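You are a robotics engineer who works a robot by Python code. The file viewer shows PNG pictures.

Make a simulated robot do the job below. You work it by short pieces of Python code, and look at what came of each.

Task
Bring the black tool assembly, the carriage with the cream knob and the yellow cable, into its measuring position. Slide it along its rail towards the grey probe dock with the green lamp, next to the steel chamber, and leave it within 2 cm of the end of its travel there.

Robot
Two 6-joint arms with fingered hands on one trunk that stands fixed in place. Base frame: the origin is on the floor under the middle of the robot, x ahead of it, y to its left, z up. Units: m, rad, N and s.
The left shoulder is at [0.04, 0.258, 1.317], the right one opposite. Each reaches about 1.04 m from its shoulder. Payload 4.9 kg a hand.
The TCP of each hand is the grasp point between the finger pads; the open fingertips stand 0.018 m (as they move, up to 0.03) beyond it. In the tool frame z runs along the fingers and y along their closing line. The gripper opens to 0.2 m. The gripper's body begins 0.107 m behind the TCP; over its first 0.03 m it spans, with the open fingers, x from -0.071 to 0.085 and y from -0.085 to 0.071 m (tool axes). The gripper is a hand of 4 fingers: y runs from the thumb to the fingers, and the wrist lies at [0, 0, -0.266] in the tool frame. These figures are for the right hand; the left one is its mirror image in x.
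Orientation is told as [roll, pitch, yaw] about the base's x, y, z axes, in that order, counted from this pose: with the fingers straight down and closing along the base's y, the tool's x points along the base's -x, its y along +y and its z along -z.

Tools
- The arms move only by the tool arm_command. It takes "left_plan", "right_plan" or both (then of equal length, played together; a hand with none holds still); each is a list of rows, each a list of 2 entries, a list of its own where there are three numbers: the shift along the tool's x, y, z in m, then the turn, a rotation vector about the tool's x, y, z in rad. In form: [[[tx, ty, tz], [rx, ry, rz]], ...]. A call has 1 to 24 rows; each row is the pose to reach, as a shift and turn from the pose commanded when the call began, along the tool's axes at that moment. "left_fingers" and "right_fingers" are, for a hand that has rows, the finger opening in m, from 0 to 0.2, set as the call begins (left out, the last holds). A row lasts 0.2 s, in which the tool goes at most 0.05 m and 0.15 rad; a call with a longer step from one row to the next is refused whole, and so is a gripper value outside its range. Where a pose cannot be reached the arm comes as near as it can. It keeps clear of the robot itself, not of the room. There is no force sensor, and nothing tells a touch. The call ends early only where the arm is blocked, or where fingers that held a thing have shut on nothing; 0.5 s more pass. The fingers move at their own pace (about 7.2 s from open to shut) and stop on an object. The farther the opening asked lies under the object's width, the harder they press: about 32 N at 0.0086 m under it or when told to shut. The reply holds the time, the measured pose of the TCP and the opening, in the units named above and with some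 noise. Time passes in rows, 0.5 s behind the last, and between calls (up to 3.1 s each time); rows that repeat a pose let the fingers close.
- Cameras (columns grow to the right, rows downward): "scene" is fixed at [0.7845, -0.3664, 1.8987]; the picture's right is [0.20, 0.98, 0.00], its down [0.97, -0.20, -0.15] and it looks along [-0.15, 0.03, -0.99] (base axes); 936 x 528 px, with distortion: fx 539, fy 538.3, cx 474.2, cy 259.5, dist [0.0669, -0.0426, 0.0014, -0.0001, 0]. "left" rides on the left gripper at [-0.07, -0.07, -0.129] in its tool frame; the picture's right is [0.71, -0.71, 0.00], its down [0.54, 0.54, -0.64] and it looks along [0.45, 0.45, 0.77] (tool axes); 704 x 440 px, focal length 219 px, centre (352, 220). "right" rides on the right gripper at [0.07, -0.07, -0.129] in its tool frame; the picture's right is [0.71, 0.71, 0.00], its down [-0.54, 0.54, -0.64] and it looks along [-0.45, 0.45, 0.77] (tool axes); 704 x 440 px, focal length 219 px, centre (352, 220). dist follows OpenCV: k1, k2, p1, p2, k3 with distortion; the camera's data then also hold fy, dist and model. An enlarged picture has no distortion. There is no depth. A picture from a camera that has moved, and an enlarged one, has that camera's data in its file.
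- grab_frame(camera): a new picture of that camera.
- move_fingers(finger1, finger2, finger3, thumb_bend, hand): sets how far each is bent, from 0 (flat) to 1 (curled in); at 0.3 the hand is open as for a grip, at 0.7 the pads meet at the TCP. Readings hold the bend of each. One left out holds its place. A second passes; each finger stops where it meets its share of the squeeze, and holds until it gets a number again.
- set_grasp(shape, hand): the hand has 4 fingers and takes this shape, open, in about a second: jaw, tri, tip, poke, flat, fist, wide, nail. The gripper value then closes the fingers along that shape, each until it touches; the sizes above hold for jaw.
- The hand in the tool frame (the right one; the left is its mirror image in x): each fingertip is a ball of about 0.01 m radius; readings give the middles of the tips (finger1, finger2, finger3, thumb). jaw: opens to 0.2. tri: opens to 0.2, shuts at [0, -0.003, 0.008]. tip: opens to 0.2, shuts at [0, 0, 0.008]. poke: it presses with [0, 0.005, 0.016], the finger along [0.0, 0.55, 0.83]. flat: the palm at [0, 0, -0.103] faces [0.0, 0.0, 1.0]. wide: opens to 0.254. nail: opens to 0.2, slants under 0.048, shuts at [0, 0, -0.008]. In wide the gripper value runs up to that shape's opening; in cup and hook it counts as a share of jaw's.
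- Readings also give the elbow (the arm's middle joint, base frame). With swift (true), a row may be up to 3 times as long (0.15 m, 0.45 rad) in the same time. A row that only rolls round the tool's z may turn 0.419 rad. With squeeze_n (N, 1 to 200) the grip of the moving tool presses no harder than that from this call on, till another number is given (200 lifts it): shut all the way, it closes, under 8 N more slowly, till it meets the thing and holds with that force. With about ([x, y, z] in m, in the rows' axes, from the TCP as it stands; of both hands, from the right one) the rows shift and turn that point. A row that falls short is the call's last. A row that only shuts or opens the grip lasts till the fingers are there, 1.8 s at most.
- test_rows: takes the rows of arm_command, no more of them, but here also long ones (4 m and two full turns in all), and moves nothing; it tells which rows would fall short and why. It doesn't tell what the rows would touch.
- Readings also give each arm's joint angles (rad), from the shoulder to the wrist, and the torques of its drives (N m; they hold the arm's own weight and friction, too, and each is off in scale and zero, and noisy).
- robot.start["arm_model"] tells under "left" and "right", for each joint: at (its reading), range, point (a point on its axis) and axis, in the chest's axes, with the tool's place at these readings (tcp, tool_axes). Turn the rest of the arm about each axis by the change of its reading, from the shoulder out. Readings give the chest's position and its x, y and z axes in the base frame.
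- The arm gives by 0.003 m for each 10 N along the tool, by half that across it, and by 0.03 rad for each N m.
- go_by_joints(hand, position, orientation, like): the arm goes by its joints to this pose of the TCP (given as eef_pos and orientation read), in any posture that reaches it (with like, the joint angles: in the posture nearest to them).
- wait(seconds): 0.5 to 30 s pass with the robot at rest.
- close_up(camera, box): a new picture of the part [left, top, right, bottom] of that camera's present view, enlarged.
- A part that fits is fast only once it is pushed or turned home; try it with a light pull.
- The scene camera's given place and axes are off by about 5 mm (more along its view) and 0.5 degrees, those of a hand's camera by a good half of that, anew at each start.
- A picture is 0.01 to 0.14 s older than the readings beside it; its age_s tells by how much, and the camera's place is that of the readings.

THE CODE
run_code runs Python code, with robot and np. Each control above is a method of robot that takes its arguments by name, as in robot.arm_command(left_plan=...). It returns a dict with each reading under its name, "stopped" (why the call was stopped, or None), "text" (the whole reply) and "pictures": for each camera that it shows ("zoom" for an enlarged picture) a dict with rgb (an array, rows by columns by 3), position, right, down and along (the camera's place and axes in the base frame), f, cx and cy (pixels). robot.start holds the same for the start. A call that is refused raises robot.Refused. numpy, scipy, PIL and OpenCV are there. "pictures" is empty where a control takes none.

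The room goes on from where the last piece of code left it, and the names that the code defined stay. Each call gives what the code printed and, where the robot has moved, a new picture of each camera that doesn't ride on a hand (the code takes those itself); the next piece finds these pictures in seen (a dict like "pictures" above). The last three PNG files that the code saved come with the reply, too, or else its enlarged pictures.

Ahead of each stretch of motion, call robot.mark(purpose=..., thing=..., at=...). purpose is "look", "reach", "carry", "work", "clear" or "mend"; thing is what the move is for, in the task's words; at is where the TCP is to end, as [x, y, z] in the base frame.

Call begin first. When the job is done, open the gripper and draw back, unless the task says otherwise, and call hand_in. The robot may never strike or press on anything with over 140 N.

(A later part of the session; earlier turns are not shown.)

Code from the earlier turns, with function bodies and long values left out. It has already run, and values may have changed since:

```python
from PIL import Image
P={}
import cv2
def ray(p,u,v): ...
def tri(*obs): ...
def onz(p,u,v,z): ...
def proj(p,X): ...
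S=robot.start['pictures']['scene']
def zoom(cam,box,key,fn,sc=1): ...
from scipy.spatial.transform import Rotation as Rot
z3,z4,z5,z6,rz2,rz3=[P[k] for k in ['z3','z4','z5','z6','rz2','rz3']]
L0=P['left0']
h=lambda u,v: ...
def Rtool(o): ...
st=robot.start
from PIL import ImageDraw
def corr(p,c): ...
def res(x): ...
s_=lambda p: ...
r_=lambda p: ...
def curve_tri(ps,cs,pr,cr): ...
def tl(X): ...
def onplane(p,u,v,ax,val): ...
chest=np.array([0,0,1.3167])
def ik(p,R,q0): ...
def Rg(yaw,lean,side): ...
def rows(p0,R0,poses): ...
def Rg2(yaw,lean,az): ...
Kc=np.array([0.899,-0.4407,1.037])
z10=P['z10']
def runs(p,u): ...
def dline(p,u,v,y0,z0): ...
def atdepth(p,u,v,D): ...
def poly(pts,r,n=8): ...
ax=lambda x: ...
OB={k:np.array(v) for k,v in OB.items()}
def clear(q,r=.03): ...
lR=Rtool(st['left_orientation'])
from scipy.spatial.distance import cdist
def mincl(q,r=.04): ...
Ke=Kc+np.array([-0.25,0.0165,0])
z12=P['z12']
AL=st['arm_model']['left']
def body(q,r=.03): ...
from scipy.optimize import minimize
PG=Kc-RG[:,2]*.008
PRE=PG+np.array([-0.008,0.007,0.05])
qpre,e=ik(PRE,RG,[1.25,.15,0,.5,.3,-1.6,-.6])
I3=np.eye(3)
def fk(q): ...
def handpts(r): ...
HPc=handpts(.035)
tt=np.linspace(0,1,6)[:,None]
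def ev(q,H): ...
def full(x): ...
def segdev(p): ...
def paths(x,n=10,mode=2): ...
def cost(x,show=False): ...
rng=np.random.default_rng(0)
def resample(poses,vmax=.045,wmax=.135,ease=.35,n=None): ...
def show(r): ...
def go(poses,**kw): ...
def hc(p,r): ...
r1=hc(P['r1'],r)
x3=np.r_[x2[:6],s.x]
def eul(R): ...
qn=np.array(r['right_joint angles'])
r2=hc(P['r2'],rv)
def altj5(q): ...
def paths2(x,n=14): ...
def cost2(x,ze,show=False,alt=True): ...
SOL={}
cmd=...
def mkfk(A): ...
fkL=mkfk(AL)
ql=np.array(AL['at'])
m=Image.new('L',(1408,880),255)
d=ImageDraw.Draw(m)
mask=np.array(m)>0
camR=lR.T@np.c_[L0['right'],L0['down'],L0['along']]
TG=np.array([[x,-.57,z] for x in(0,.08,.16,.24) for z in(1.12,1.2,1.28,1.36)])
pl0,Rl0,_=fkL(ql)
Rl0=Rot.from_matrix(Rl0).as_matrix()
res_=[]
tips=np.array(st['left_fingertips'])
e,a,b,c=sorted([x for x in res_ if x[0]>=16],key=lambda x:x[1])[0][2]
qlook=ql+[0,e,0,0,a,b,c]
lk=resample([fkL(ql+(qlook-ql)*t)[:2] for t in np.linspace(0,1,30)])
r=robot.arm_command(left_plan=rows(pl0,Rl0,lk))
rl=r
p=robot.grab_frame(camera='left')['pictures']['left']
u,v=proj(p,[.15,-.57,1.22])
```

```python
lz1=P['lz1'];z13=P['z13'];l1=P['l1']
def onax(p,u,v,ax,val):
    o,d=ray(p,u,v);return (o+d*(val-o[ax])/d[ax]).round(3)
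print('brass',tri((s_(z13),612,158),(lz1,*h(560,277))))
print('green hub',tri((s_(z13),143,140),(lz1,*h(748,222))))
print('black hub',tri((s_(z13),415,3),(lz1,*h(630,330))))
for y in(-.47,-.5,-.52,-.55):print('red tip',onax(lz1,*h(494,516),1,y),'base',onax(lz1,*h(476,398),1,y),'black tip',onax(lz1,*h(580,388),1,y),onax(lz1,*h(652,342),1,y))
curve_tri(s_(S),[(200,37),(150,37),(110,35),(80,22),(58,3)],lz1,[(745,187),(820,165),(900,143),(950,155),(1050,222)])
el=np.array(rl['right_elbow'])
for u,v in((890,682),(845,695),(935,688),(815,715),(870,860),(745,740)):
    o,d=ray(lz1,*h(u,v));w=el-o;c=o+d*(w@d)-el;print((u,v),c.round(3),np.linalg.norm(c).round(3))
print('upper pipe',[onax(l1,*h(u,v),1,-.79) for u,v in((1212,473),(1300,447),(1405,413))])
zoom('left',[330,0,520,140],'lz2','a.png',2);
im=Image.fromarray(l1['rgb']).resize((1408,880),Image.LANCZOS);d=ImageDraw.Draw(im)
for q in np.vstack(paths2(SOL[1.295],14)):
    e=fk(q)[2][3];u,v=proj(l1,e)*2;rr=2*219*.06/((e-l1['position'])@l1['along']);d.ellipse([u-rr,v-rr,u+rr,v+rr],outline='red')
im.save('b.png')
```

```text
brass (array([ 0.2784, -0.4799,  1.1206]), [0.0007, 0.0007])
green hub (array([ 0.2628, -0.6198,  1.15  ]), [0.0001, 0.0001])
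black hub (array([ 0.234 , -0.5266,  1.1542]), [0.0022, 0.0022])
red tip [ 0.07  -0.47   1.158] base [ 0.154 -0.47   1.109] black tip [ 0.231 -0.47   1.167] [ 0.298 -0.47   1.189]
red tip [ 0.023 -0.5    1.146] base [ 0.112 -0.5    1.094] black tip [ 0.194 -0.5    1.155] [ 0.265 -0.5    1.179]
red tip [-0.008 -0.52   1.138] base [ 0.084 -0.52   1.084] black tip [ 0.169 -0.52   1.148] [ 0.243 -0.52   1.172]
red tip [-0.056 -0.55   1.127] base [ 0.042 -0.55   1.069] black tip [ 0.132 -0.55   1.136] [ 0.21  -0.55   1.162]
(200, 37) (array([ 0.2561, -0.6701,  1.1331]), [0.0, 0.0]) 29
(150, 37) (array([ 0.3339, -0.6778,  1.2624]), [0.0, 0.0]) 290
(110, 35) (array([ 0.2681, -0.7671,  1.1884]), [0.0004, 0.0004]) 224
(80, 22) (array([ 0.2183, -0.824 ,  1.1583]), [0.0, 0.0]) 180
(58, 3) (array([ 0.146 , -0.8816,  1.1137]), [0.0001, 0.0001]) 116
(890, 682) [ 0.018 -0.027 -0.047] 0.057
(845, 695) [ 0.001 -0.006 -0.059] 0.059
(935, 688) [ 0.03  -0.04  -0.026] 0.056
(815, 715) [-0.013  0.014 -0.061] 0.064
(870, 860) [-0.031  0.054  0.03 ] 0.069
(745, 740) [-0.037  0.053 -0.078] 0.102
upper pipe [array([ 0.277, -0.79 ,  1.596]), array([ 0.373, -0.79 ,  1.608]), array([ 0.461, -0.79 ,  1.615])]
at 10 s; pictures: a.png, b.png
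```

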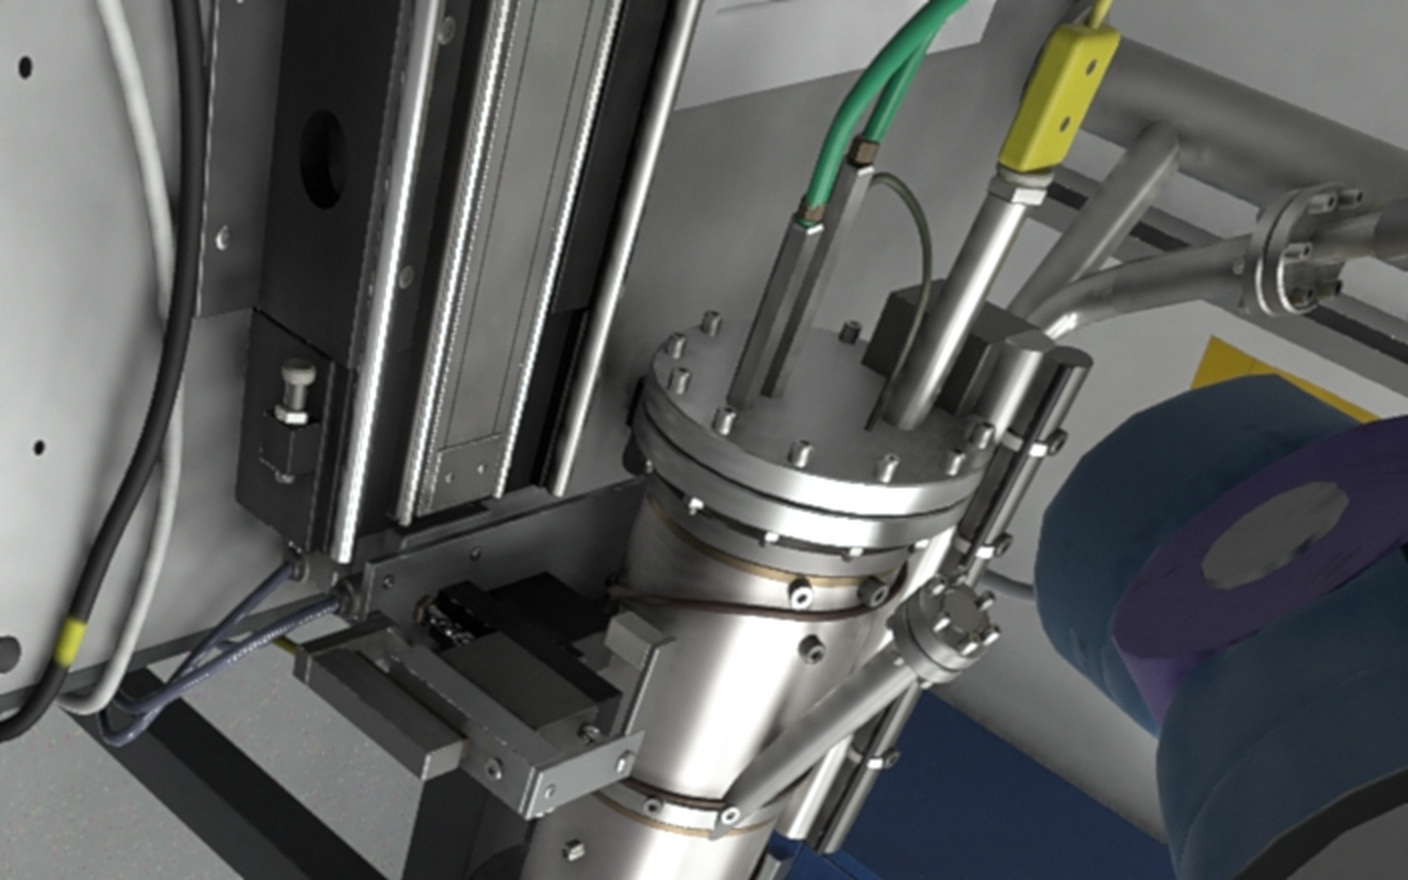

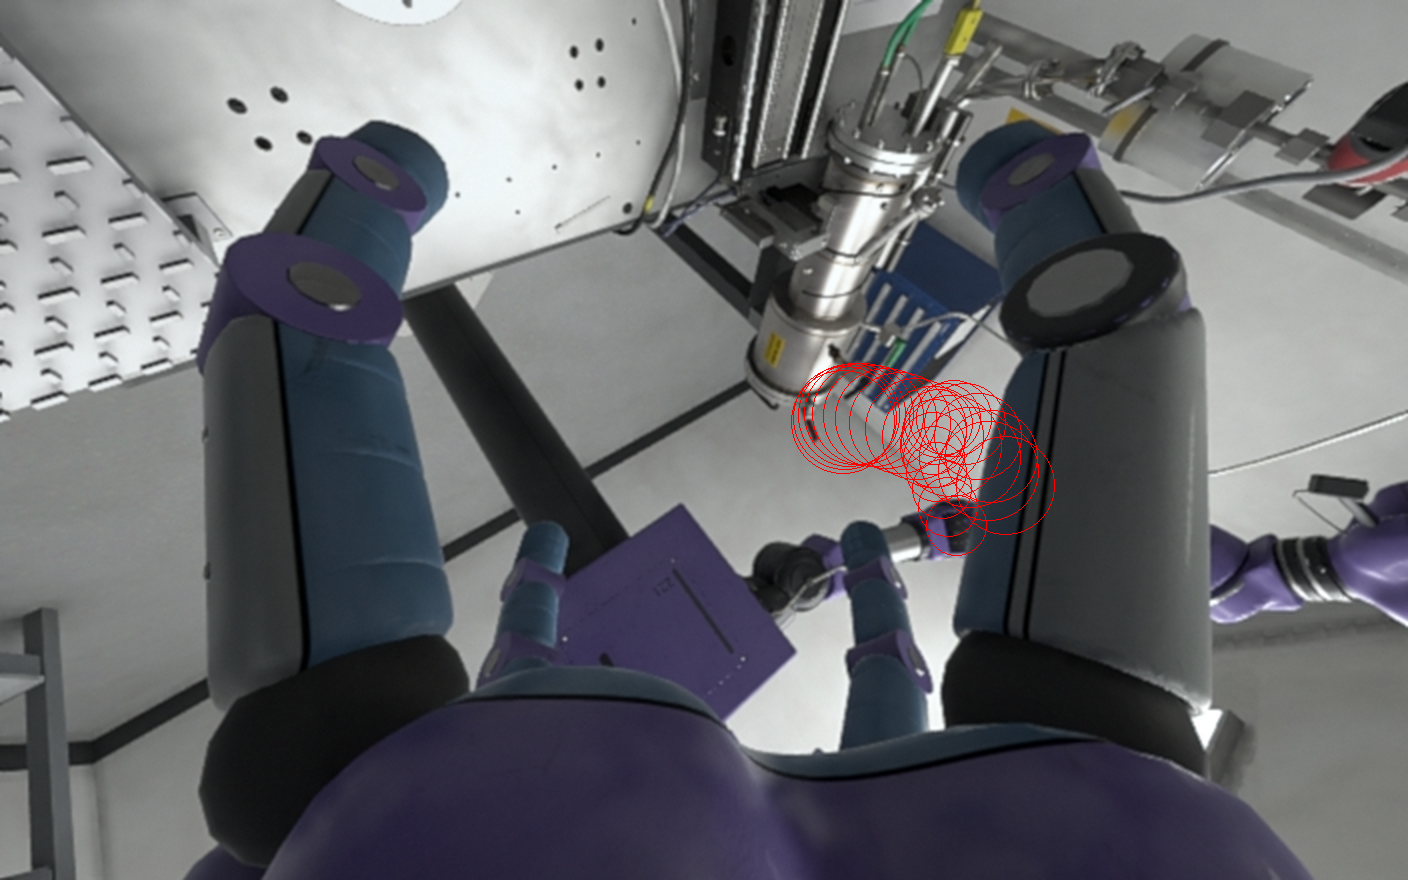

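```python
lz2=P['lz2']
print('end stop',tri((s_(z3),699,424),(lz2,*h(299,371))))
print('dock pad',tri((s_(z3),415,207),(lz2,*h(607,638))),'dock blk',tri((s_(z12),654,229),(lz2,*h(460,762))))
OB['fitt']=np.array(poly([[.278,-.49,1.09],[.278,-.48,1.112]],.012,3)+poly([[.245,-.525,1.165],[.17,-.515,1.165]],.012,5)+poly([[.263,-.62,1.145],[.19,-.615,1.145]],.012,5)+poly([[.15,-.47,1.1],[.15,-.42,1.175]],.012,5)+poly([[.11,-.49,1.1],[.07,-.47,1.16]],.012,5)+[[.385,-.472,1.013,.008]])
OB['pipe']=np.vstack([OB['pipe'],poly([[.26,-.64,1.13],[.255,-.78,1.17],[.25,-.8,1.6]],.01,15)])
pl,Rl,ptl=fkL(np.array(rl['left_joint angles']))
OB['left']=np.array(poly([ptl[1],ptl[3],ptl[5]],.06)+poly([ptl[5],pl-Rl[:,2]*.13],.08,4)+[np.r_[pl+Rl@t,.015] for t in tips]+[np.r_[pl+Rl@[-.075,-.075,-.135],.025]])
ALL=np.vstack(list(OB.values()))
t8=np.linspace(0,1,9)[:,None]
def armsph(pts):
    ua=(pts[2]-pts[1])/np.linalg.norm(pts[2]-pts[1]);fa=(pts[5]-pts[4])/np.linalg.norm(pts[5]-pts[4])
    return {'upper':np.c_[pts[1]+ua*(.15+.2*t8),[.045]*9],'elbow':np.array([np.r_[pts[3],.062]]),'fore0':np.c_[pts[4]-fa*.1*tt,[.045]*6],'fore':np.c_[pts[4]+(pts[5]-pts[4])*t8,[.038]*9]}
def ev(q,H):
    p,R,pts=fk(q);A=np.vstack([np.c_[p+H[:,:3]@R.T,H[:,3]]]+list(armsph(pts).values()))
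    return p,R,(cdist(A[:,:3],ALL[:,:3])-A[:,None,3]-ALL[None,:,3]).min()
def worst(Q,H=HPc,n=6):
    w={}
    for q in Q:
        p,R,pts=fk(q);B=armsph(pts);B['hand']=np.c_[p+H[:,:3]@R.T,H[:,3]]
        for a,A in B.items():
            for b,Bo in OB.items():w[a+'-'+b]=min(w.get(a+'-'+b,9),(cdist(A[:,:3],Bo[:,:3])-A[:,None,3]-Bo[None,:,3]).min())
    return [(k,round(float(v),3)) for k,v in sorted(w.items(),key=lambda kv:kv[1])[:n]]
for l,a in((29,42),(30,45),(31,47)):
    R=Rg2(0,l,a);q=qpre;Q=[]
    for t in np.linspace(0,1,15):q,e=ik(Kc+(Ke-Kc)*t-R[:,2]*.008,R,q);Q.append(q)
    print(l,a,Q[0].round(2),worst(Q))
def bez(x,n):
    T=np.linspace(0,1,n)[:,None];return (1-T)**3*qn+3*T*(1-T)**2*full(x[:6])+3*T**2*(1-T)*full(x[6:])+T**3*qpre
def cost3(x):
    Q=bez(x,30);E=[ev(q,HPc) for q in Q];p=np.array([e[0] for e in E]);c=np.array([e[2] for e in E])
    R=np.array([e[1] for e in E]);W=np.linalg.norm(np.diff(R,axis=0),axis=(1,2)).sum()/1.414
    pen=(np.maximum(0,.055-c)**2).sum()+(np.maximum(0,PRE[2]+.4*np.minimum(.15,np.linalg.norm(p[:,:2]-PRE[:2],axis=1))-p[:,2])**2).sum()
    return np.linalg.norm(np.diff(p,axis=0),axis=1).sum()+.1*W+.05*np.linalg.norm(np.diff(Q,axis=0),axis=1).sum()+1000*pen
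o=[minimize(cost3,np.array([1.4,1.2,1.9,1.2,-1.5,.6,1.6,.3,1.5,1.2,-2.2,0])+rng.normal(size=12)*.1,method='SLSQP',options={'maxiter':100}) for i in range(4)]
print([round(s.fun,3) for s in o]);x4=min(o,key=lambda s:s.fun).x
for q in bez(x4,21):print(q.round(2),fk(q)[0].round(3),fk(q)[1][:,2].round(2),fk(q)[2][3].round(3))
QD=bez(x4,200);print(worst(QD))
segD=resample([fk(q)[:2] for q in QD]);print(len(segD));print(robot.test_rows(right_plan=rows(cmd[0],cmd[1],segD[:24]))['text'])
```

```text
end stop (array([ 0.5912, -0.3424,  0.9363]), [0.0005, 0.0005])
dock pad (array([ 0.5359, -0.4071,  1.0469]), [0.0038, 0.0038]) dock blk (array([ 0.5098, -0.3368,  1.0497]), [0.0002, 0.0002])
29 42 [ 1.29  0.13  0.    0.43  0.2  -1.56 -0.48] [('hand-hose', 0.019), ('elbow-chamber', 0.026), ('fore0-dock', 0.029), ('upper-chamber', 0.036), ('fore-dock', 0.036), ('hand-chamber', 0.036)]
30 45 [ 1.3   0.11  0.    0.41  0.16 -1.56 -0.41] [('hand-hose', 0.021), ('fore0-dock', 0.031), ('hand-dock', 0.034), ('hand-chamber', 0.036), ('elbow-chamber', 0.036), ('fore-dock', 0.038)]
31 47 [ 1.3   0.11  0.    0.41  0.12 -1.55 -0.37] [('hand-hose', 0.021), ('fore0-dock', 0.032), ('hand-dock', 0.032), ('hand-chamber', 0.036), ('fore-dock', 0.039), ('elbow-chamber', 0.043)]
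[np.float64(1.178), np.float64(1.179), np.float64(1.179), np.float64(1.179)]
[ 0.5   1.93  0.    1.86  0.63 -0.49  1.13] [ 0.611 -0.573  1.697] [ 0.93 -0.16  0.33] [ 0.006 -0.607  1.449]
[ 0.57  1.84  0.    1.87  0.83 -0.53  0.87] [ 0.607 -0.573  1.687] [ 0.95 -0.14  0.3 ] [ 0.015 -0.618  1.418]
[ 0.65  1.74  0.    1.87  1.   -0.61  0.66] [ 0.601 -0.575  1.682] [ 0.95 -0.13  0.27] [ 0.028 -0.626  1.387]
[ 0.74  1.64  0.    1.86  1.15 -0.73  0.49] [ 0.596 -0.579  1.679] [ 0.96 -0.12  0.24] [ 0.047 -0.63   1.358]
[ 0.84  1.54  0.    1.85  1.27 -0.87  0.35] [ 0.591 -0.582  1.677] [ 0.97 -0.11  0.2 ] [ 0.071 -0.631  1.332]
[ 0.94  1.43  0.    1.83  1.37 -1.03  0.24] [ 0.588 -0.583  1.675] [ 0.98 -0.09  0.15] [ 0.101 -0.628  1.313]
[ 1.04  1.33  0.    1.8   1.44 -1.21  0.15] [ 0.586 -0.583  1.673] [ 0.99 -0.07  0.1 ] [ 0.134 -0.62   1.299]
[ 1.14  1.22  0.    1.76  1.49 -1.4   0.09] [ 0.587 -0.582  1.671] [ 1.   -0.04  0.04] [ 0.17  -0.609  1.294]
[ 1.24  1.12  0.    1.71  1.52 -1.59  0.05] [ 0.591 -0.581  1.669] [ 1.   -0.03 -0.02] [ 0.205 -0.594  1.295]
[ 1.33  1.01  0.    1.65  1.53 -1.77  0.02] [ 0.597 -0.581  1.667] [ 1.   -0.02 -0.09] [ 0.24  -0.575  1.302]
[ 1.42  0.91  0.    1.59  1.52 -1.95  0.  ] [ 0.608 -0.58   1.663] [ 0.99 -0.03 -0.16] [ 0.271 -0.553  1.315]
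[ 1.49  0.81  0.    1.52  1.48 -2.11 -0.01] [ 0.623 -0.579  1.657] [ 0.97 -0.04 -0.24] [ 0.299 -0.529  1.33 ]
[ 1.56  0.72  0.    1.44  1.43 -2.24 -0.01] [ 0.641 -0.575  1.647] [ 0.94 -0.07 -0.33] [ 0.322 -0.503  1.345]
[ 1.6   0.62  0.    1.36  1.35 -2.35 -0.02] [ 0.664 -0.568  1.632] [ 0.9  -0.09 -0.42] [ 0.342 -0.476  1.359]
[ 1.63  0.53  0.    1.27  1.25 -2.42 -0.03] [ 0.692 -0.557  1.608] [ 0.85 -0.12 -0.52] [ 0.359 -0.448  1.368]
[ 1.64  0.45  0.    1.17  1.14 -2.45 -0.06] [ 0.723 -0.541  1.572] [ 0.78 -0.15 -0.61] [ 0.373 -0.42   1.372]
[ 1.62  0.37  0.    1.06  1.   -2.43 -0.09] [ 0.759 -0.52   1.523] [ 0.69 -0.18 -0.7 ] [ 0.386 -0.393  1.367]
[ 1.58  0.3   0.    0.95  0.85 -2.35 -0.14] [ 0.797 -0.497  1.454] [ 0.59 -0.21 -0.78] [ 0.396 -0.367  1.353]
[ 1.51  0.23  0.    0.83  0.68 -2.22 -0.21] [ 0.836 -0.473  1.362] [ 0.5  -0.24 -0.83] [ 0.405 -0.343  1.328]
[ 1.41  0.17  0.    0.71  0.49 -2.02 -0.31] [ 0.869 -0.451  1.243] [ 0.41 -0.28 -0.87] [ 0.408 -0.322  1.291]
[ 1.28  0.12  0.    0.58  0.28 -1.74 -0.43] [ 0.888 -0.431  1.094] [ 0.36 -0.32 -0.87] [ 0.404 -0.303  1.242]
[('upper-fitt', 0.053), ('hand-hose', 0.054), ('elbow-fitt', 0.072), ('hand-gauge', 0.097), ('elbow-pipe', 0.108), ('fore0-pipe', 0.11)]
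23
every row is in reach
right fingertips at the last pose, as now bent (base frame): [[0.87, -0.415, 1.071], [0.912, -0.41, 1.087], [0.912, -0.452, 1.102], [0.87, -0.458, 1.087]]
at 10 s; pictures: scene
```

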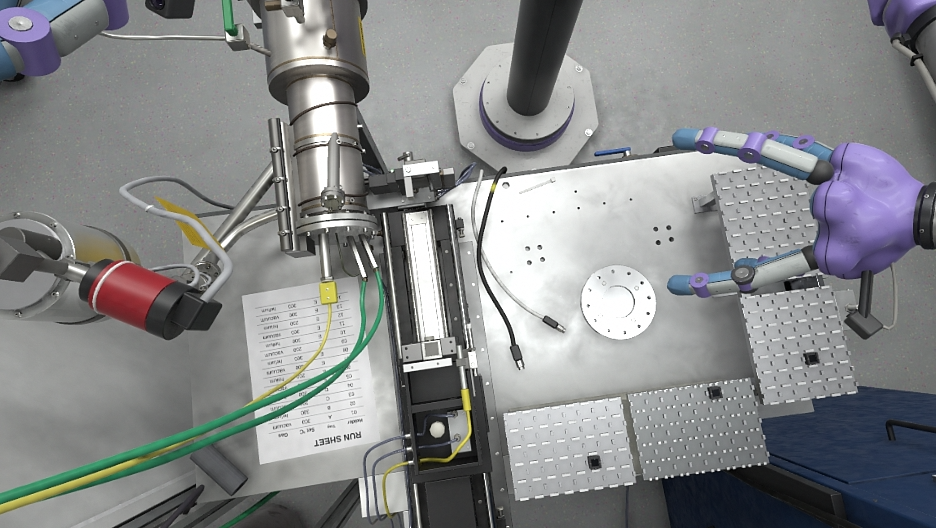

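```python
def resq(Q,vmax=.045,wmax=.135,jmax=.14,ease=.35):
    F=[fk(q) for q in Q];p=np.array([f[0] for f in F]);R=Rot.from_matrix([f[1] for f in F])
    c=np.max([np.linalg.norm(np.diff(p,axis=0),axis=1)/vmax,(R[1:]*R[:-1].inv()).magnitude()/wmax,np.abs(np.diff(Q,axis=0)).max(1)/jmax],axis=0);s=np.r_[0,np.cumsum(c)]
    for m in range(2,200):
        k=np.arange(m);w=np.minimum(1,np.minimum(k+1,m-k)*ease)
        if w.sum()>=s[-1]:break
    u=np.cumsum(w)/w.sum()*s[-1];return np.array([[np.interp(x,s,Q[:,i]) for i in range(7)] for x in u])
Q1=resq(QD[:116]);print(len(Q1),Q1[:,1].round(2));ps=[fk(q)[:2] for q in Q1]
tx=robot.test_rows(right_plan=rows(cmd[0],cmd[1],ps+[fk(q)[:2] for q in QD[[135,155,175,190,199]]]))['text'];print(tx)
if 'every row' in tx:
    robot.mark(purpose='reach',thing='cream knob of the carriage',at=[float(v) for v in PG])
    r=go(ps);print(Q1[-1].round(3))
    p=robot.grab_frame(camera='left')['pictures']['left'];Image.fromarray(p['rgb']).resize((1408,880),Image.LANCZOS).save('a.png')
```

```text
17 [1.92 1.88 1.83 1.76 1.69 1.6  1.5  1.41 1.33 1.25 1.18 1.1  1.02 0.94
 0.86 0.79 0.76]
every row is in reach
right fingertips at the last pose, as now bent (base frame): [[0.87, -0.415, 1.071], [0.912, -0.41, 1.087], [0.912, -0.452, 1.102], [0.87, -0.458, 1.087]]
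t 13.9 stopped None
   eef_pos [0.6319, -0.5767, 1.6516]
   orientation [1.189, -0.684, -1.377]
   finger_gap 0.0446
   bend [0.61, 0.61, 0.61, 0.61]
   fingertips [[0.0323, -0.0001, 0.0074], [0.0005, 0.0312, 0.008], [-0.0319, 0.0005, 0.0078], [-0.0002, -0.0313, 0.0084]]
   joint angles [0.237, 2.382, 0.0, 1.478, 2.562, -0.695, -0.562]
   joint torques [9.55, 18.09, -0.8, -8.23, -0.11, 1.59, 0.1]
   elbow [0.0088, -0.5137, 1.5888]
   lag [-0.0005  0.0005 -0.0006]
[ 1.53   0.758  0.     1.478  1.454 -2.184 -0.01 ]
at 14 s; pictures: scene, a.png
```

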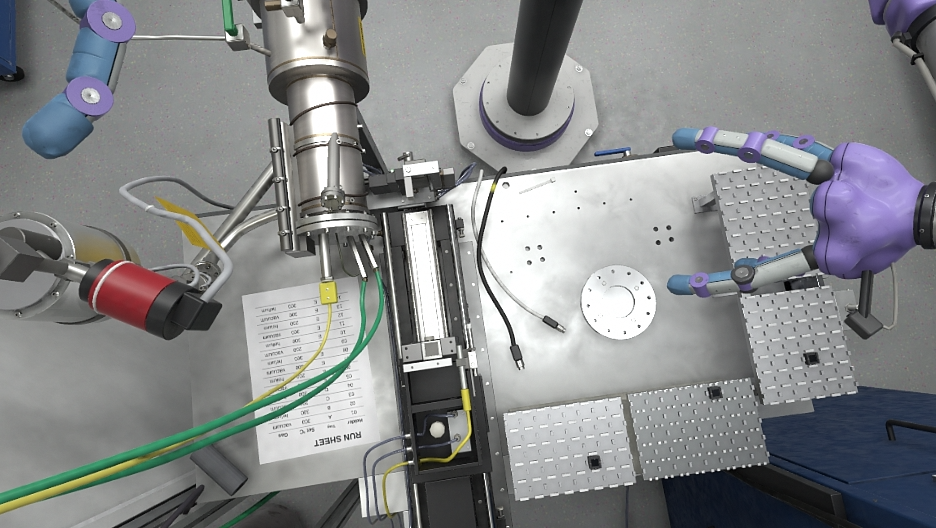

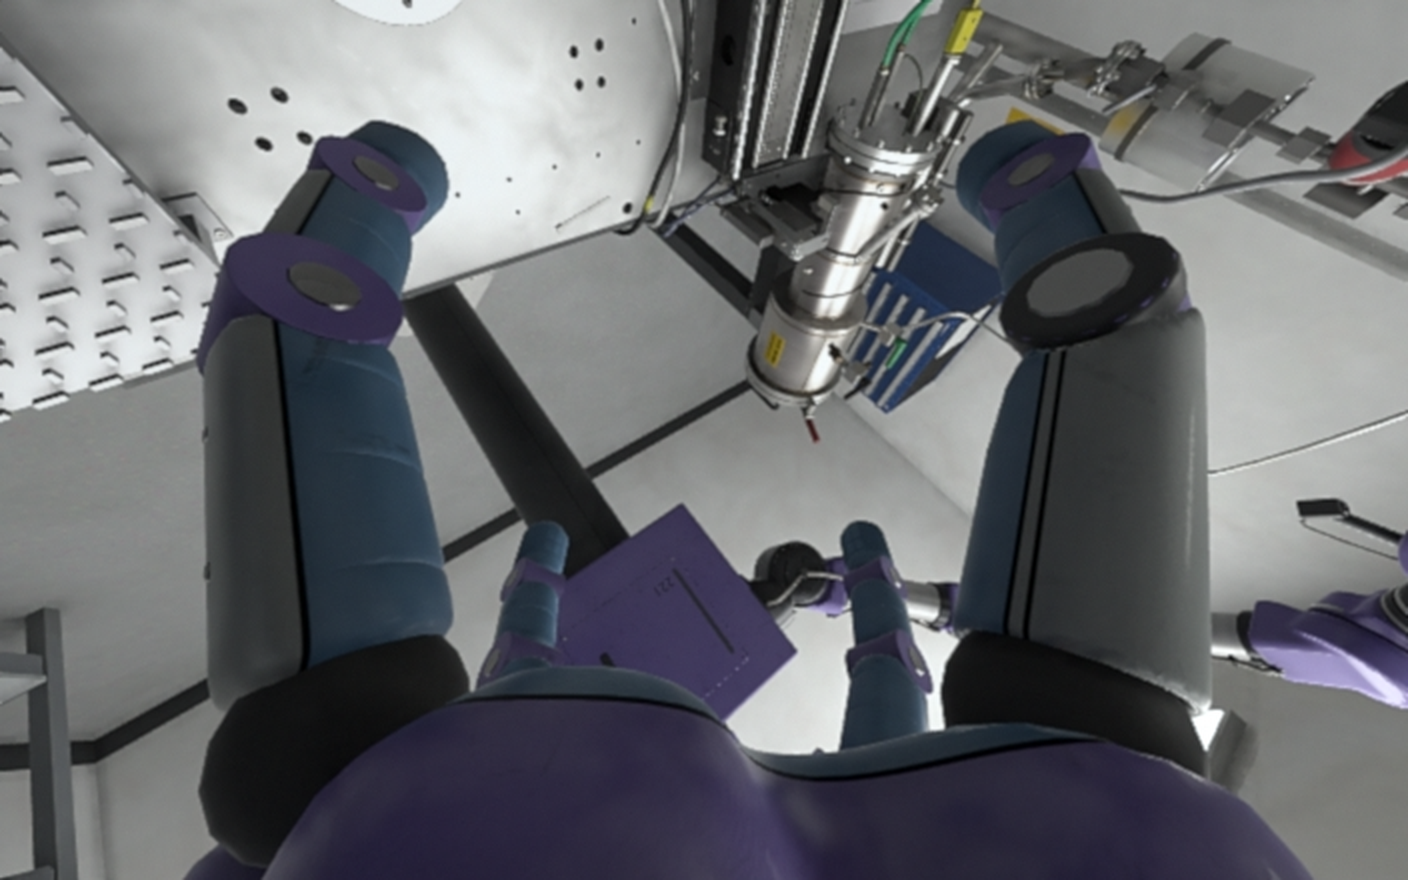

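```python
qold=qn.copy()
def tdev(p):return np.linalg.norm(p-(p[0]+(p[-1]-p[0])*np.linspace(0,1,len(p))[:,None]),axis=1).max()
for ze in SOL:
    Q=paths2(SOL[ze],40)[0];p=np.array([fk(q)[0] for q in Q]);print('refused',ze,segdev(p).round(3),tdev(p).round(3),worst(Q,n=3))
print('first',worst(paths(x3,40)[1],n=3))
qn=np.array(r['right_joint angles'])
def cost4(x,cl,dv,show=False):
    pen=L=J=0
    for k,Q in enumerate(paths2(x,18)):
        E=[ev(q,HPc) for q in Q];p=np.array([e[0] for e in E]);c=np.array([e[2] for e in E])
        L+=np.linalg.norm(np.diff(p,axis=0),axis=1).sum();J+=np.linalg.norm(np.diff(Q,axis=0),axis=1).sum()
        pen+=(np.maximum(0,(cl if k==0 else .055)-c)**2).sum()
        if k==0:pen+=max(0,tdev(p)-dv)**2+max(0,min(p[0,2],p[-1,2])-.02-p[:,2].min())**2+.1*max(0,abs(altj5(Q[-1])-np.pi)-.24)**2
        pen+=(np.maximum(0,PRE[2]+.4*np.minimum(.15,np.linalg.norm(p[:,:2]-PRE[:2],axis=1))-p[:,2])**2).sum()
        if show:print('  seg',k,'dev',segdev(p).round(3),tdev(p).round(3),'L',round(L,2),'J',round(J,2),p[-1].round(2),worst(Q,n=3))
    return L+.1*J+1000*pen
bb=[(0,2.8),(.05,.54),(.6,2.4),(-2.6,2.6),(-2.7,-.45),(-2.8,2.8)]*2
S4={}
for cl,dv in((.055,.16),(.055,.12),(.07,.14),(.085,.14)):
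    o=[minimize(cost4,np.array([1.8,.5,1.6,1.4,-2.2,0,1.5,.2,1.1,.8,-2,-.2])+rng.normal(size=12)*.1,args=(cl,dv),bounds=bb,method='SLSQP',options={'maxiter':80}) for i in range(2)]
    s=min(o,key=lambda s:s.fun);S4[cl,dv]=s.x;print(cl,dv,round(s.fun,2),s.x.round(2));cost4(s.x,cl,dv,True)
```

```text
refused 1.295 0.151 0.193 [('upper-fitt', 0.05), ('elbow-fitt', 0.067), ('hand-pipe', 0.084)]
refused 1.305 0.151 0.197 [('upper-fitt', 0.059), ('elbow-fitt', 0.081), ('hand-pipe', 0.095)]
refused 1.315 0.151 0.197 [('upper-fitt', 0.067), ('elbow-fitt', 0.091), ('hand-pipe', 0.108)]
first [('upper-fitt', 0.045), ('elbow-fitt', 0.052), ('hand-pipe', 0.056)]
0.055 0.16 2.1 [ 2.03  0.54  1.51  2.47 -2.66 -0.49  1.08  0.54  1.45  2.18 -2.7  -0.48]
  seg 0 dev 0.121 0.162 L 0.54 J 3.24 [ 0.38 -0.3   1.83] [('hand-pipe', 0.059), ('fore-pipe', 0.067), ('upper-fitt', 0.078)]
  seg 1 dev 0.097 0.129 L 1.48 J 6.13 [ 0.89 -0.43  1.09] [('hand-hose', 0.055), ('hand-gauge', 0.083), ('upper-fitt', 0.087)]
0.055 0.12 2.29 [ 2.11  0.54  1.8   2.54 -2.7  -0.49  0.82  0.54  1.82  2.18 -2.7  -0.47]
  seg 0 dev 0.091 0.123 L 0.6 J 3.32 [ 0.26 -0.25  1.83] [('upper-fitt', 0.083), ('hand-pipe', 0.102), ('fore-pipe', 0.11)]
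  seg 1 dev 0.118 0.157 L 1.62 J 6.55 [ 0.89 -0.43  1.09] [('hand-hose', 0.055), ('upper-fitt', 0.072), ('elbow-fitt', 0.091)]
0.07 0.14 2.18 [ 2.06  0.54  1.64  2.54 -2.7  -0.49  0.96  0.54  1.62  2.19 -2.7  -0.47]
  seg 0 dev 0.107 0.142 L 0.56 J 3.28 [ 0.32 -0.28  1.83] [('hand-pipe', 0.078), ('upper-fitt', 0.081), ('fore-pipe', 0.087)]
  seg 1 dev 0.107 0.144 L 1.54 J 6.35 [ 0.89 -0.43  1.09] [('hand-hose', 0.055), ('upper-fitt', 0.08), ('hand-gauge', 0.091)]
0.085 0.14 2.21 [ 2.07  0.54  1.68  2.47 -2.66 -0.49  0.94  0.54  1.65  2.18 -2.7  -0.47]
  seg 0 dev 0.104 0.141 L 0.57 J 3.27 [ 0.31 -0.27  1.84] [('upper-fitt', 0.081), ('hand-pipe', 0.084), ('fore-pipe', 0.092)]
  seg 1 dev 0.11 0.147 L 1.56 J 6.31 [ 0.89 -0.43  1.09] [('hand-hose', 0.055), ('upper-fitt', 0.079), ('hand-gauge', 0.093)]
at 14 s; pictures: none, as the robot has not moved
```

```python
qm,e=ik(*fk(qn)[:2],Q1[-1]);Q=qn+(qm-qn)*np.linspace(0,1,40)[:,None];p=np.array([fk(q)[0] for q in Q]);print('same pose',qm.round(2),tdev(p).round(3),worst(Q))
def cost5(x,cl,dv,show=False):
    pen=L=J=0
    for k,Q in enumerate(paths2(x,18)):
        E=[ev(q,HPc) for q in Q];p=np.array([e[0] for e in E]);c=np.array([e[2] for e in E])
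        L+=np.linalg.norm(np.diff(p,axis=0),axis=1).sum();J+=np.linalg.norm(np.diff(Q,axis=0),axis=1).sum()
        pen+=(np.maximum(0,(cl if k==0 else .055)-c)**2).sum()
        if k==0:pen+=max(0,tdev(p)-dv)**2+max(0,min(p[0,2],p[-1,2])-.02-p[:,2].min())**2+.1*max(0,altj5(Q[-1])-3.38)**2
        pen+=(np.maximum(0,PRE[2]+.4*np.minimum(.15,np.linalg.norm(p[:,:2]-PRE[:2],axis=1))-p[:,2])**2).sum()
        if show:print('  seg',k,'dev',segdev(p).round(3),tdev(p).round(3),'L',round(L,2),'J',round(J,2),p[-1].round(2),worst(Q,n=3))
    return L+.1*J+1000*pen
S5={}
for j2m in(.54,1.3):
  bb=[(0,2.8),(.05,j2m),(.6,2.4),(-2.6,2.6),(-2.7,-.45),(-2.8,2.8)]*2
  for cl,dv in((.06,.16),(.075,.15)):
    o=[minimize(cost5,np.array([1.6,j2m,1.9,1.5,-1.9,0,1.5,.2,1.3,.8,-2,-.2])+rng.normal(size=12)*.1,args=(cl,dv),bounds=bb,method='SLSQP',options={'maxiter':80}) for i in range(2)]
    s=min(o,key=lambda s:s.fun);S5[j2m,cl]=s.x;print(j2m,cl,dv,round(s.fun,2),s.x.round(2));cost5(s.x,cl,dv,True)
```

```text
same pose [ 1.53  0.76  0.    1.48  1.46 -2.18 -0.01] 0.171 [('hand-pipe', 0.017), ('upper-fitt', 0.053), ('fore-pipe', 0.059), ('elbow-fitt', 0.071), ('fore0-pipe', 0.083), ('elbow-pipe', 0.108)]
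0.54 0.06 0.16 2.1 [ 2.03  0.54  1.52  2.46 -2.66 -0.49  1.08  0.54  1.46  2.18 -2.7  -0.48]
  seg 0 dev 0.12 0.162 L 0.54 J 3.23 [ 0.38 -0.3   1.83] [('hand-pipe', 0.06), ('fore-pipe', 0.068), ('upper-fitt', 0.078)]
  seg 1 dev 0.097 0.129 L 1.48 J 6.12 [ 0.89 -0.43  1.09] [('hand-hose', 0.055), ('hand-gauge', 0.083), ('upper-fitt', 0.087)]
0.54 0.075 0.15 2.14 [ 2.04  0.54  1.62  2.42 -2.63 -0.49  1.01  0.54  1.57  2.18 -2.7  -0.47]
  seg 0 dev 0.111 0.152 L 0.55 J 3.23 [ 0.34 -0.29  1.84] [('hand-pipe', 0.075), ('upper-fitt', 0.08), ('fore-pipe', 0.083)]
  seg 1 dev 0.103 0.137 L 1.52 J 6.16 [ 0.89 -0.43  1.09] [('hand-hose', 0.055), ('upper-fitt', 0.083), ('hand-gauge', 0.089)]
1.3 0.06 0.16 1.56 [ 1.44  1.06  1.71  1.27 -1.69 -0.18  1.24  0.25  1.61  1.01 -2.35 -0.23]
  seg 0 dev 0.106 0.106 L 0.27 J 2.46 [ 0.52 -0.64  1.76] [('hand-pipe', 0.059), ('upper-fitt', 0.071), ('elbow-fitt', 0.096)]
  seg 1 dev 0.106 0.108 L 1.1 J 4.51 [ 0.89 -0.43  1.09] [('hand-hose', 0.055), ('upper-fitt', 0.055), ('elbow-fitt', 0.072)]
1.3 0.075 0.15 1.58 [ 1.46  1.08  1.74  1.33 -1.76  0.08  1.2   0.26  1.65  1.11 -2.44  0.04]
  seg 0 dev 0.103 0.103 L 0.28 J 2.52 [ 0.5  -0.63  1.76] [('hand-pipe', 0.074), ('upper-fitt', 0.075), ('elbow-fitt', 0.1)]
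  seg 1 dev 0.1 0.104 L 1.11 J 4.71 [ 0.89 -0.43  1.09] [('hand-hose', 0.055), ('upper-fitt', 0.055), ('elbow-fitt', 0.072)]
at 14 s; pictures: none, as the robot has not moved
```

```python
QB,QC=paths2(S5[1.3,.075],120);pv,Rv,_=fk(QB[-1])
robot.mark(purpose='mend',thing='arm posture for reaching the carriage',at=[float(v) for v in pv])
try:
    r=robot.go_by_joints(hand='right',position=[float(v) for v in pv],orientation=eul(Rv),like=[float(v) for v in QB[-1]])
    show(r);print(QB[-1].round(3));cmd=[pv,Rtool(eul(Rv))]
except robot.Refused as e: print('refused',e)
p=robot.grab_frame(camera='left')['pictures']['left'];Image.fromarray(p['rgb']).resize((1408,880),Image.LANCZOS).save('a.png')
```

```text
refused it found no way there; nothing moved
at 14 s; pictures: scene, a.png
```

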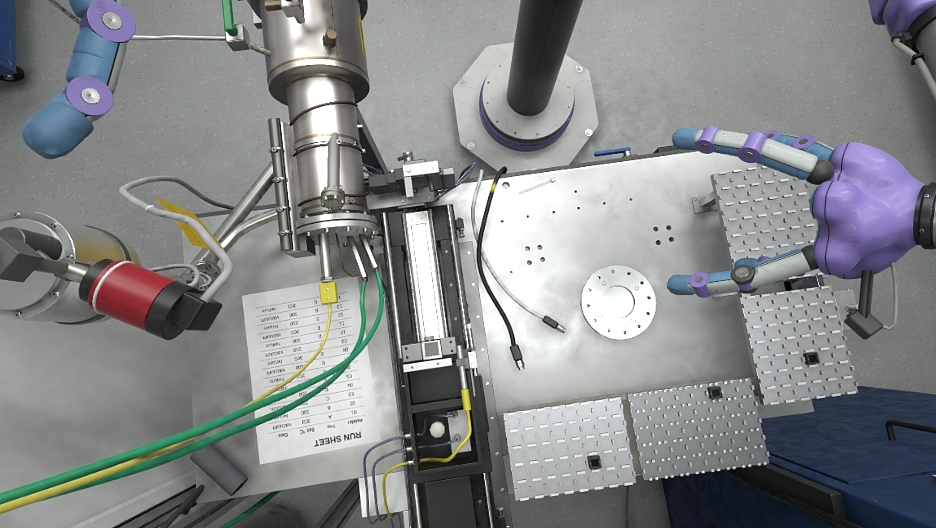

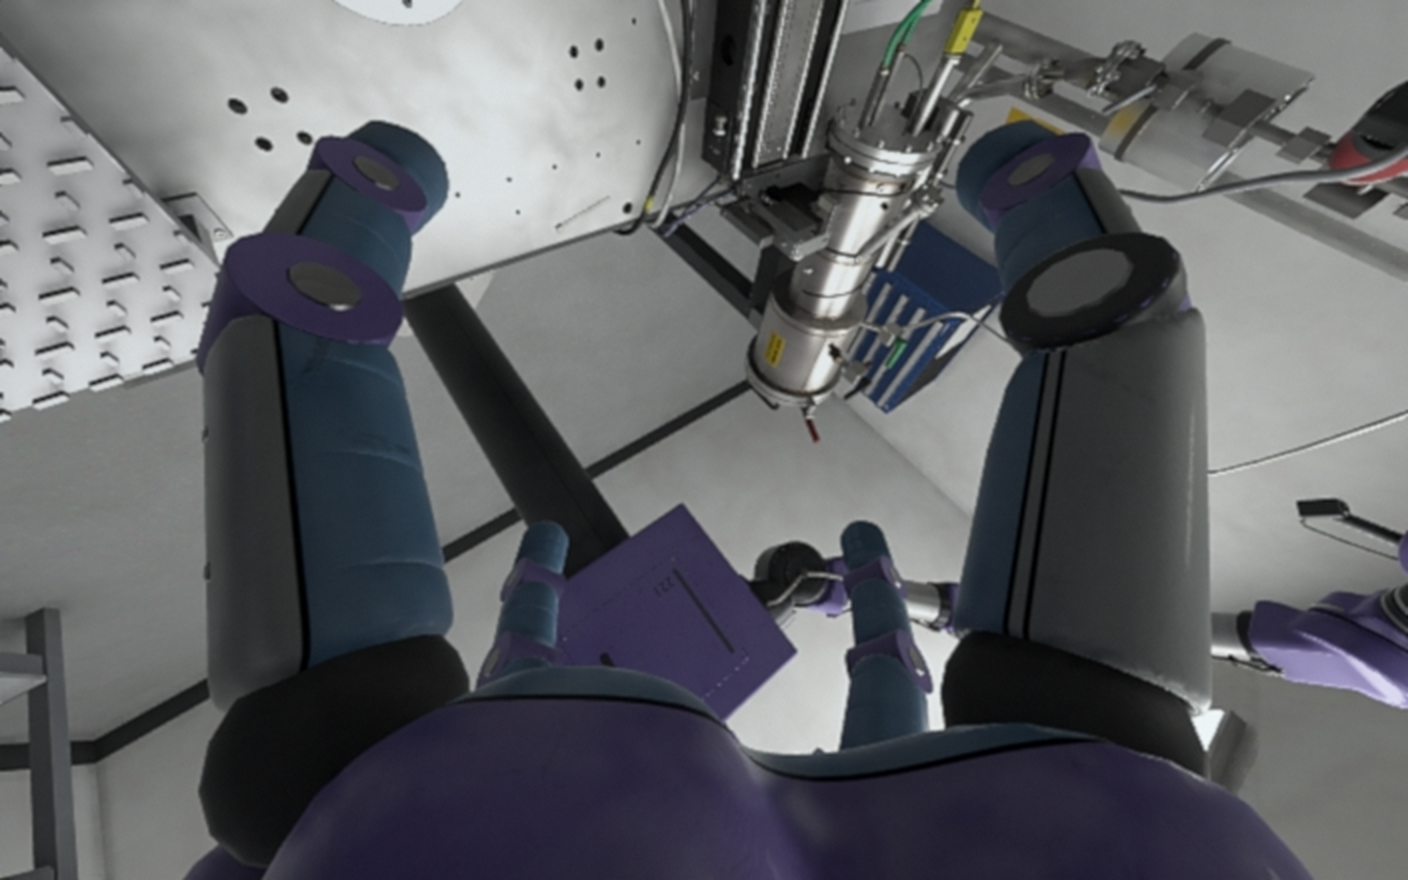

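```python
curve_tri(l1,[h(1212,473),h(1300,447),h(1405,413)],r2,[(190,290),(0,500),(-400,942),(-2000,2710)])
def plane(p,a,b):
    o,d1=ray(p,*a);_,d2=ray(p,*b);n=np.cross(d1,d2);return o,n/np.linalg.norm(n)
o1,n1=plane(l1,h(1300,447),h(1405,413))
for uv in((190,290),(100,392),(0,500)):
    o,d=ray(r2,*h(*uv));print(uv,(o+d*((o1-o)@n1)/(d@n1)).round(3))
o2,n2=plane(r2,h(0,172),h(710,575));print('vertical?',n2.round(3))
o,d=ray(s_(z10),8,270);print('pipe foot',(o+d*((o2-o)@n2)/(d@n2)).round(3))
p=robot.grab_frame(camera='right')['pictures']['right'];P['r3']=p;Image.fromarray(p['rgb']).resize((1408,880),Image.LANCZOS).save('a.png');print({k:v for k,v in p.items() if k!='rgb'})
zoom('left',[560,10,704,250],'lz3','b.png',2);
```

```text
(605.75, 236.25) (array([ 0.491 , -0.4763,  1.5308]), [0.0304, 0.0304]) 0
(649.75, 223.25) (array([ 0.3853, -0.7682,  1.6007]), [0.0, 0.0]) 273
(702.25, 206.25) (array([ 0.4825, -0.743 ,  1.5996]), [0.0, 0.0]) 191
(190, 290) [ 0.623 -0.706  1.598]
(100, 392) [ 0.589 -0.717  1.599]
(0, 500) [ 0.558 -0.723  1.599]
vertical? [-0.872 -0.49   0.002]
pipe foot [ 0.636 -0.723  1.454]
{'position': array([ 0.4811, -0.5629,  1.5938]), 'right': array([0.0759, 0.9953, 0.0608]), 'down': array([-0.3964, -0.0259,  0.9177]), 'along': array([ 0.9149, -0.0939,  0.3926]), 'f': 218.9, 'cx': 352.0, 'cy': 220.0, 'age_s': 0.026}
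at 14 s; pictures: a.png, b.png
```

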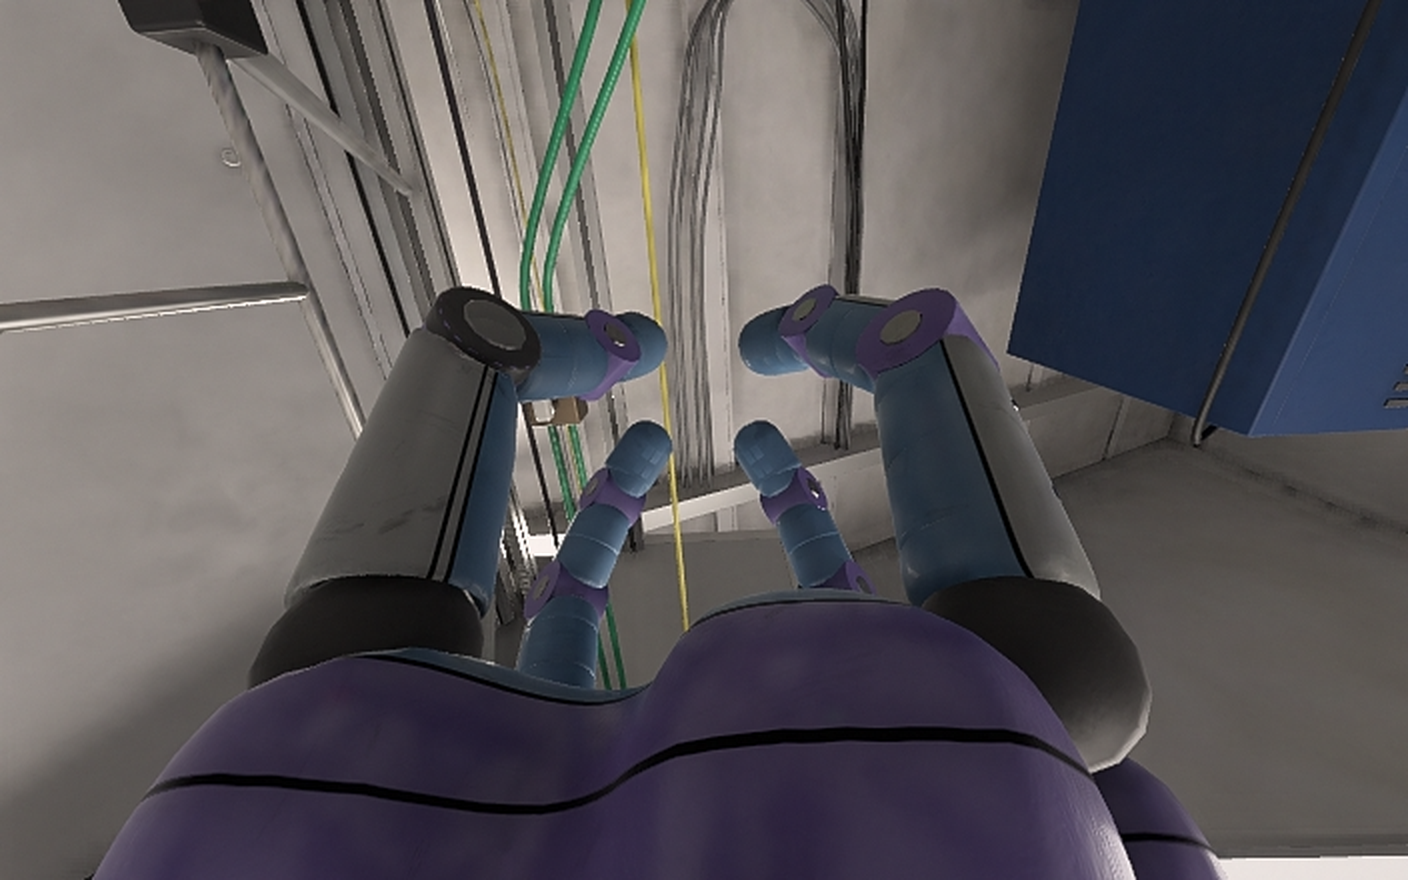

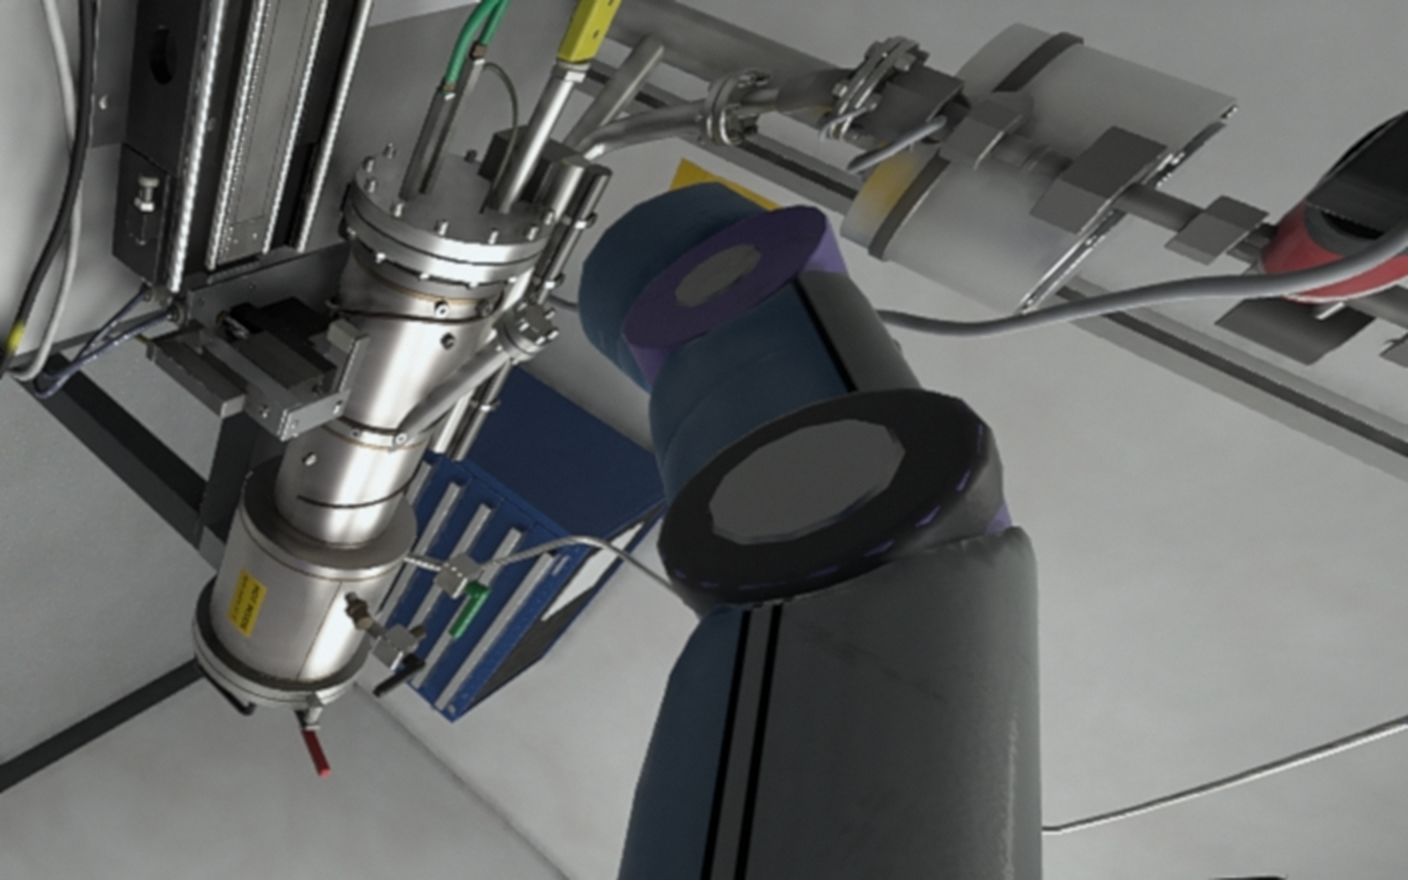

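```python
r3=hc(P['r3'],r);Jn=tri((r2,*h(192,287)),(r3,*h(302,291)));print(Jn)
Jp=np.array([.627,-.712,1.598])
OB['pipe']=np.array(poly([Jp-[0,0,.15],Jp+[0,0,.45]],.005,25)+poly([Jp,[.4825,-.743,1.6],[.385,-.768,1.6],[.26,-.785,1.59],[.262,-.775,1.19],[.26,-.75,1.15],[.26,-.64,1.13]],.006,12)+poly([[.63,-.715,1.43],[.63,-.715,1.2]],.035))
ALL=np.vstack(list(OB.values()))
lin=lambda a,b,n=40:a+(b-a)*np.linspace(0,1,n)[:,None]
print('seg0',worst(paths(x3,40)[0],n=3))
print('accepted',worst(lin(full(x3[:6]),qold),n=3))
print('first',worst(paths(x3,40)[1],n=3))
for ze in SOL:print('refused',worst(lin(qold,full(SOL[ze][:6])),n=3))
print('refused',worst(QB,n=3));qf,e=ik(*fk(QB[-1])[:2],qn);print('fallback',qf.round(2),e,worst(lin(qn,qf),n=3))
for k in S4:print(k,worst(lin(qn,full(S4[k][:6])),n=3))
```

```text
(array([ 0.6312, -0.7185,  1.5991]), [0.0008, 0.0008])
seg0 [('hand-pipe', 0.019), ('hand-port', 0.025), ('fore-pipe', 0.046)]
accepted [('hand-pipe', 0.019), ('fore-pipe', 0.046), ('fore0-pipe', 0.098)]
first [('hand-pipe', 0.019), ('upper-fitt', 0.045), ('fore-pipe', 0.046)]
refused [('hand-pipe', 0.037), ('upper-fitt', 0.05), ('elbow-fitt', 0.067)]
refused [('hand-pipe', 0.046), ('upper-fitt', 0.059), ('elbow-fitt', 0.081)]
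refused [('hand-pipe', 0.053), ('upper-fitt', 0.067), ('elbow-fitt', 0.091)]
refused [('hand-pipe', 0.02), ('upper-fitt', 0.075), ('elbow-fitt', 0.1)]
fallback [ 0.75  2.06  0.    1.74  1.62 -0.79  0.17] 3.307709624753672e-09 [('hand-pipe', 0.067), ('upper-trunk', 0.147), ('upper-fitt', 0.179)]
(0.055, 0.16) [('hand-pipe', 0.055), ('fore-pipe', 0.062), ('upper-fitt', 0.078)]
(0.055, 0.12) [('hand-pipe', 0.078), ('upper-fitt', 0.083), ('fore-pipe', 0.104)]
(0.07, 0.14) [('hand-pipe', 0.071), ('upper-fitt', 0.08), ('fore-pipe', 0.082)]
(0.085, 0.14) [('hand-pipe', 0.074), ('upper-fitt', 0.081), ('fore-pipe', 0.088)]
at 14 s; pictures: none, as the robot has not moved
```

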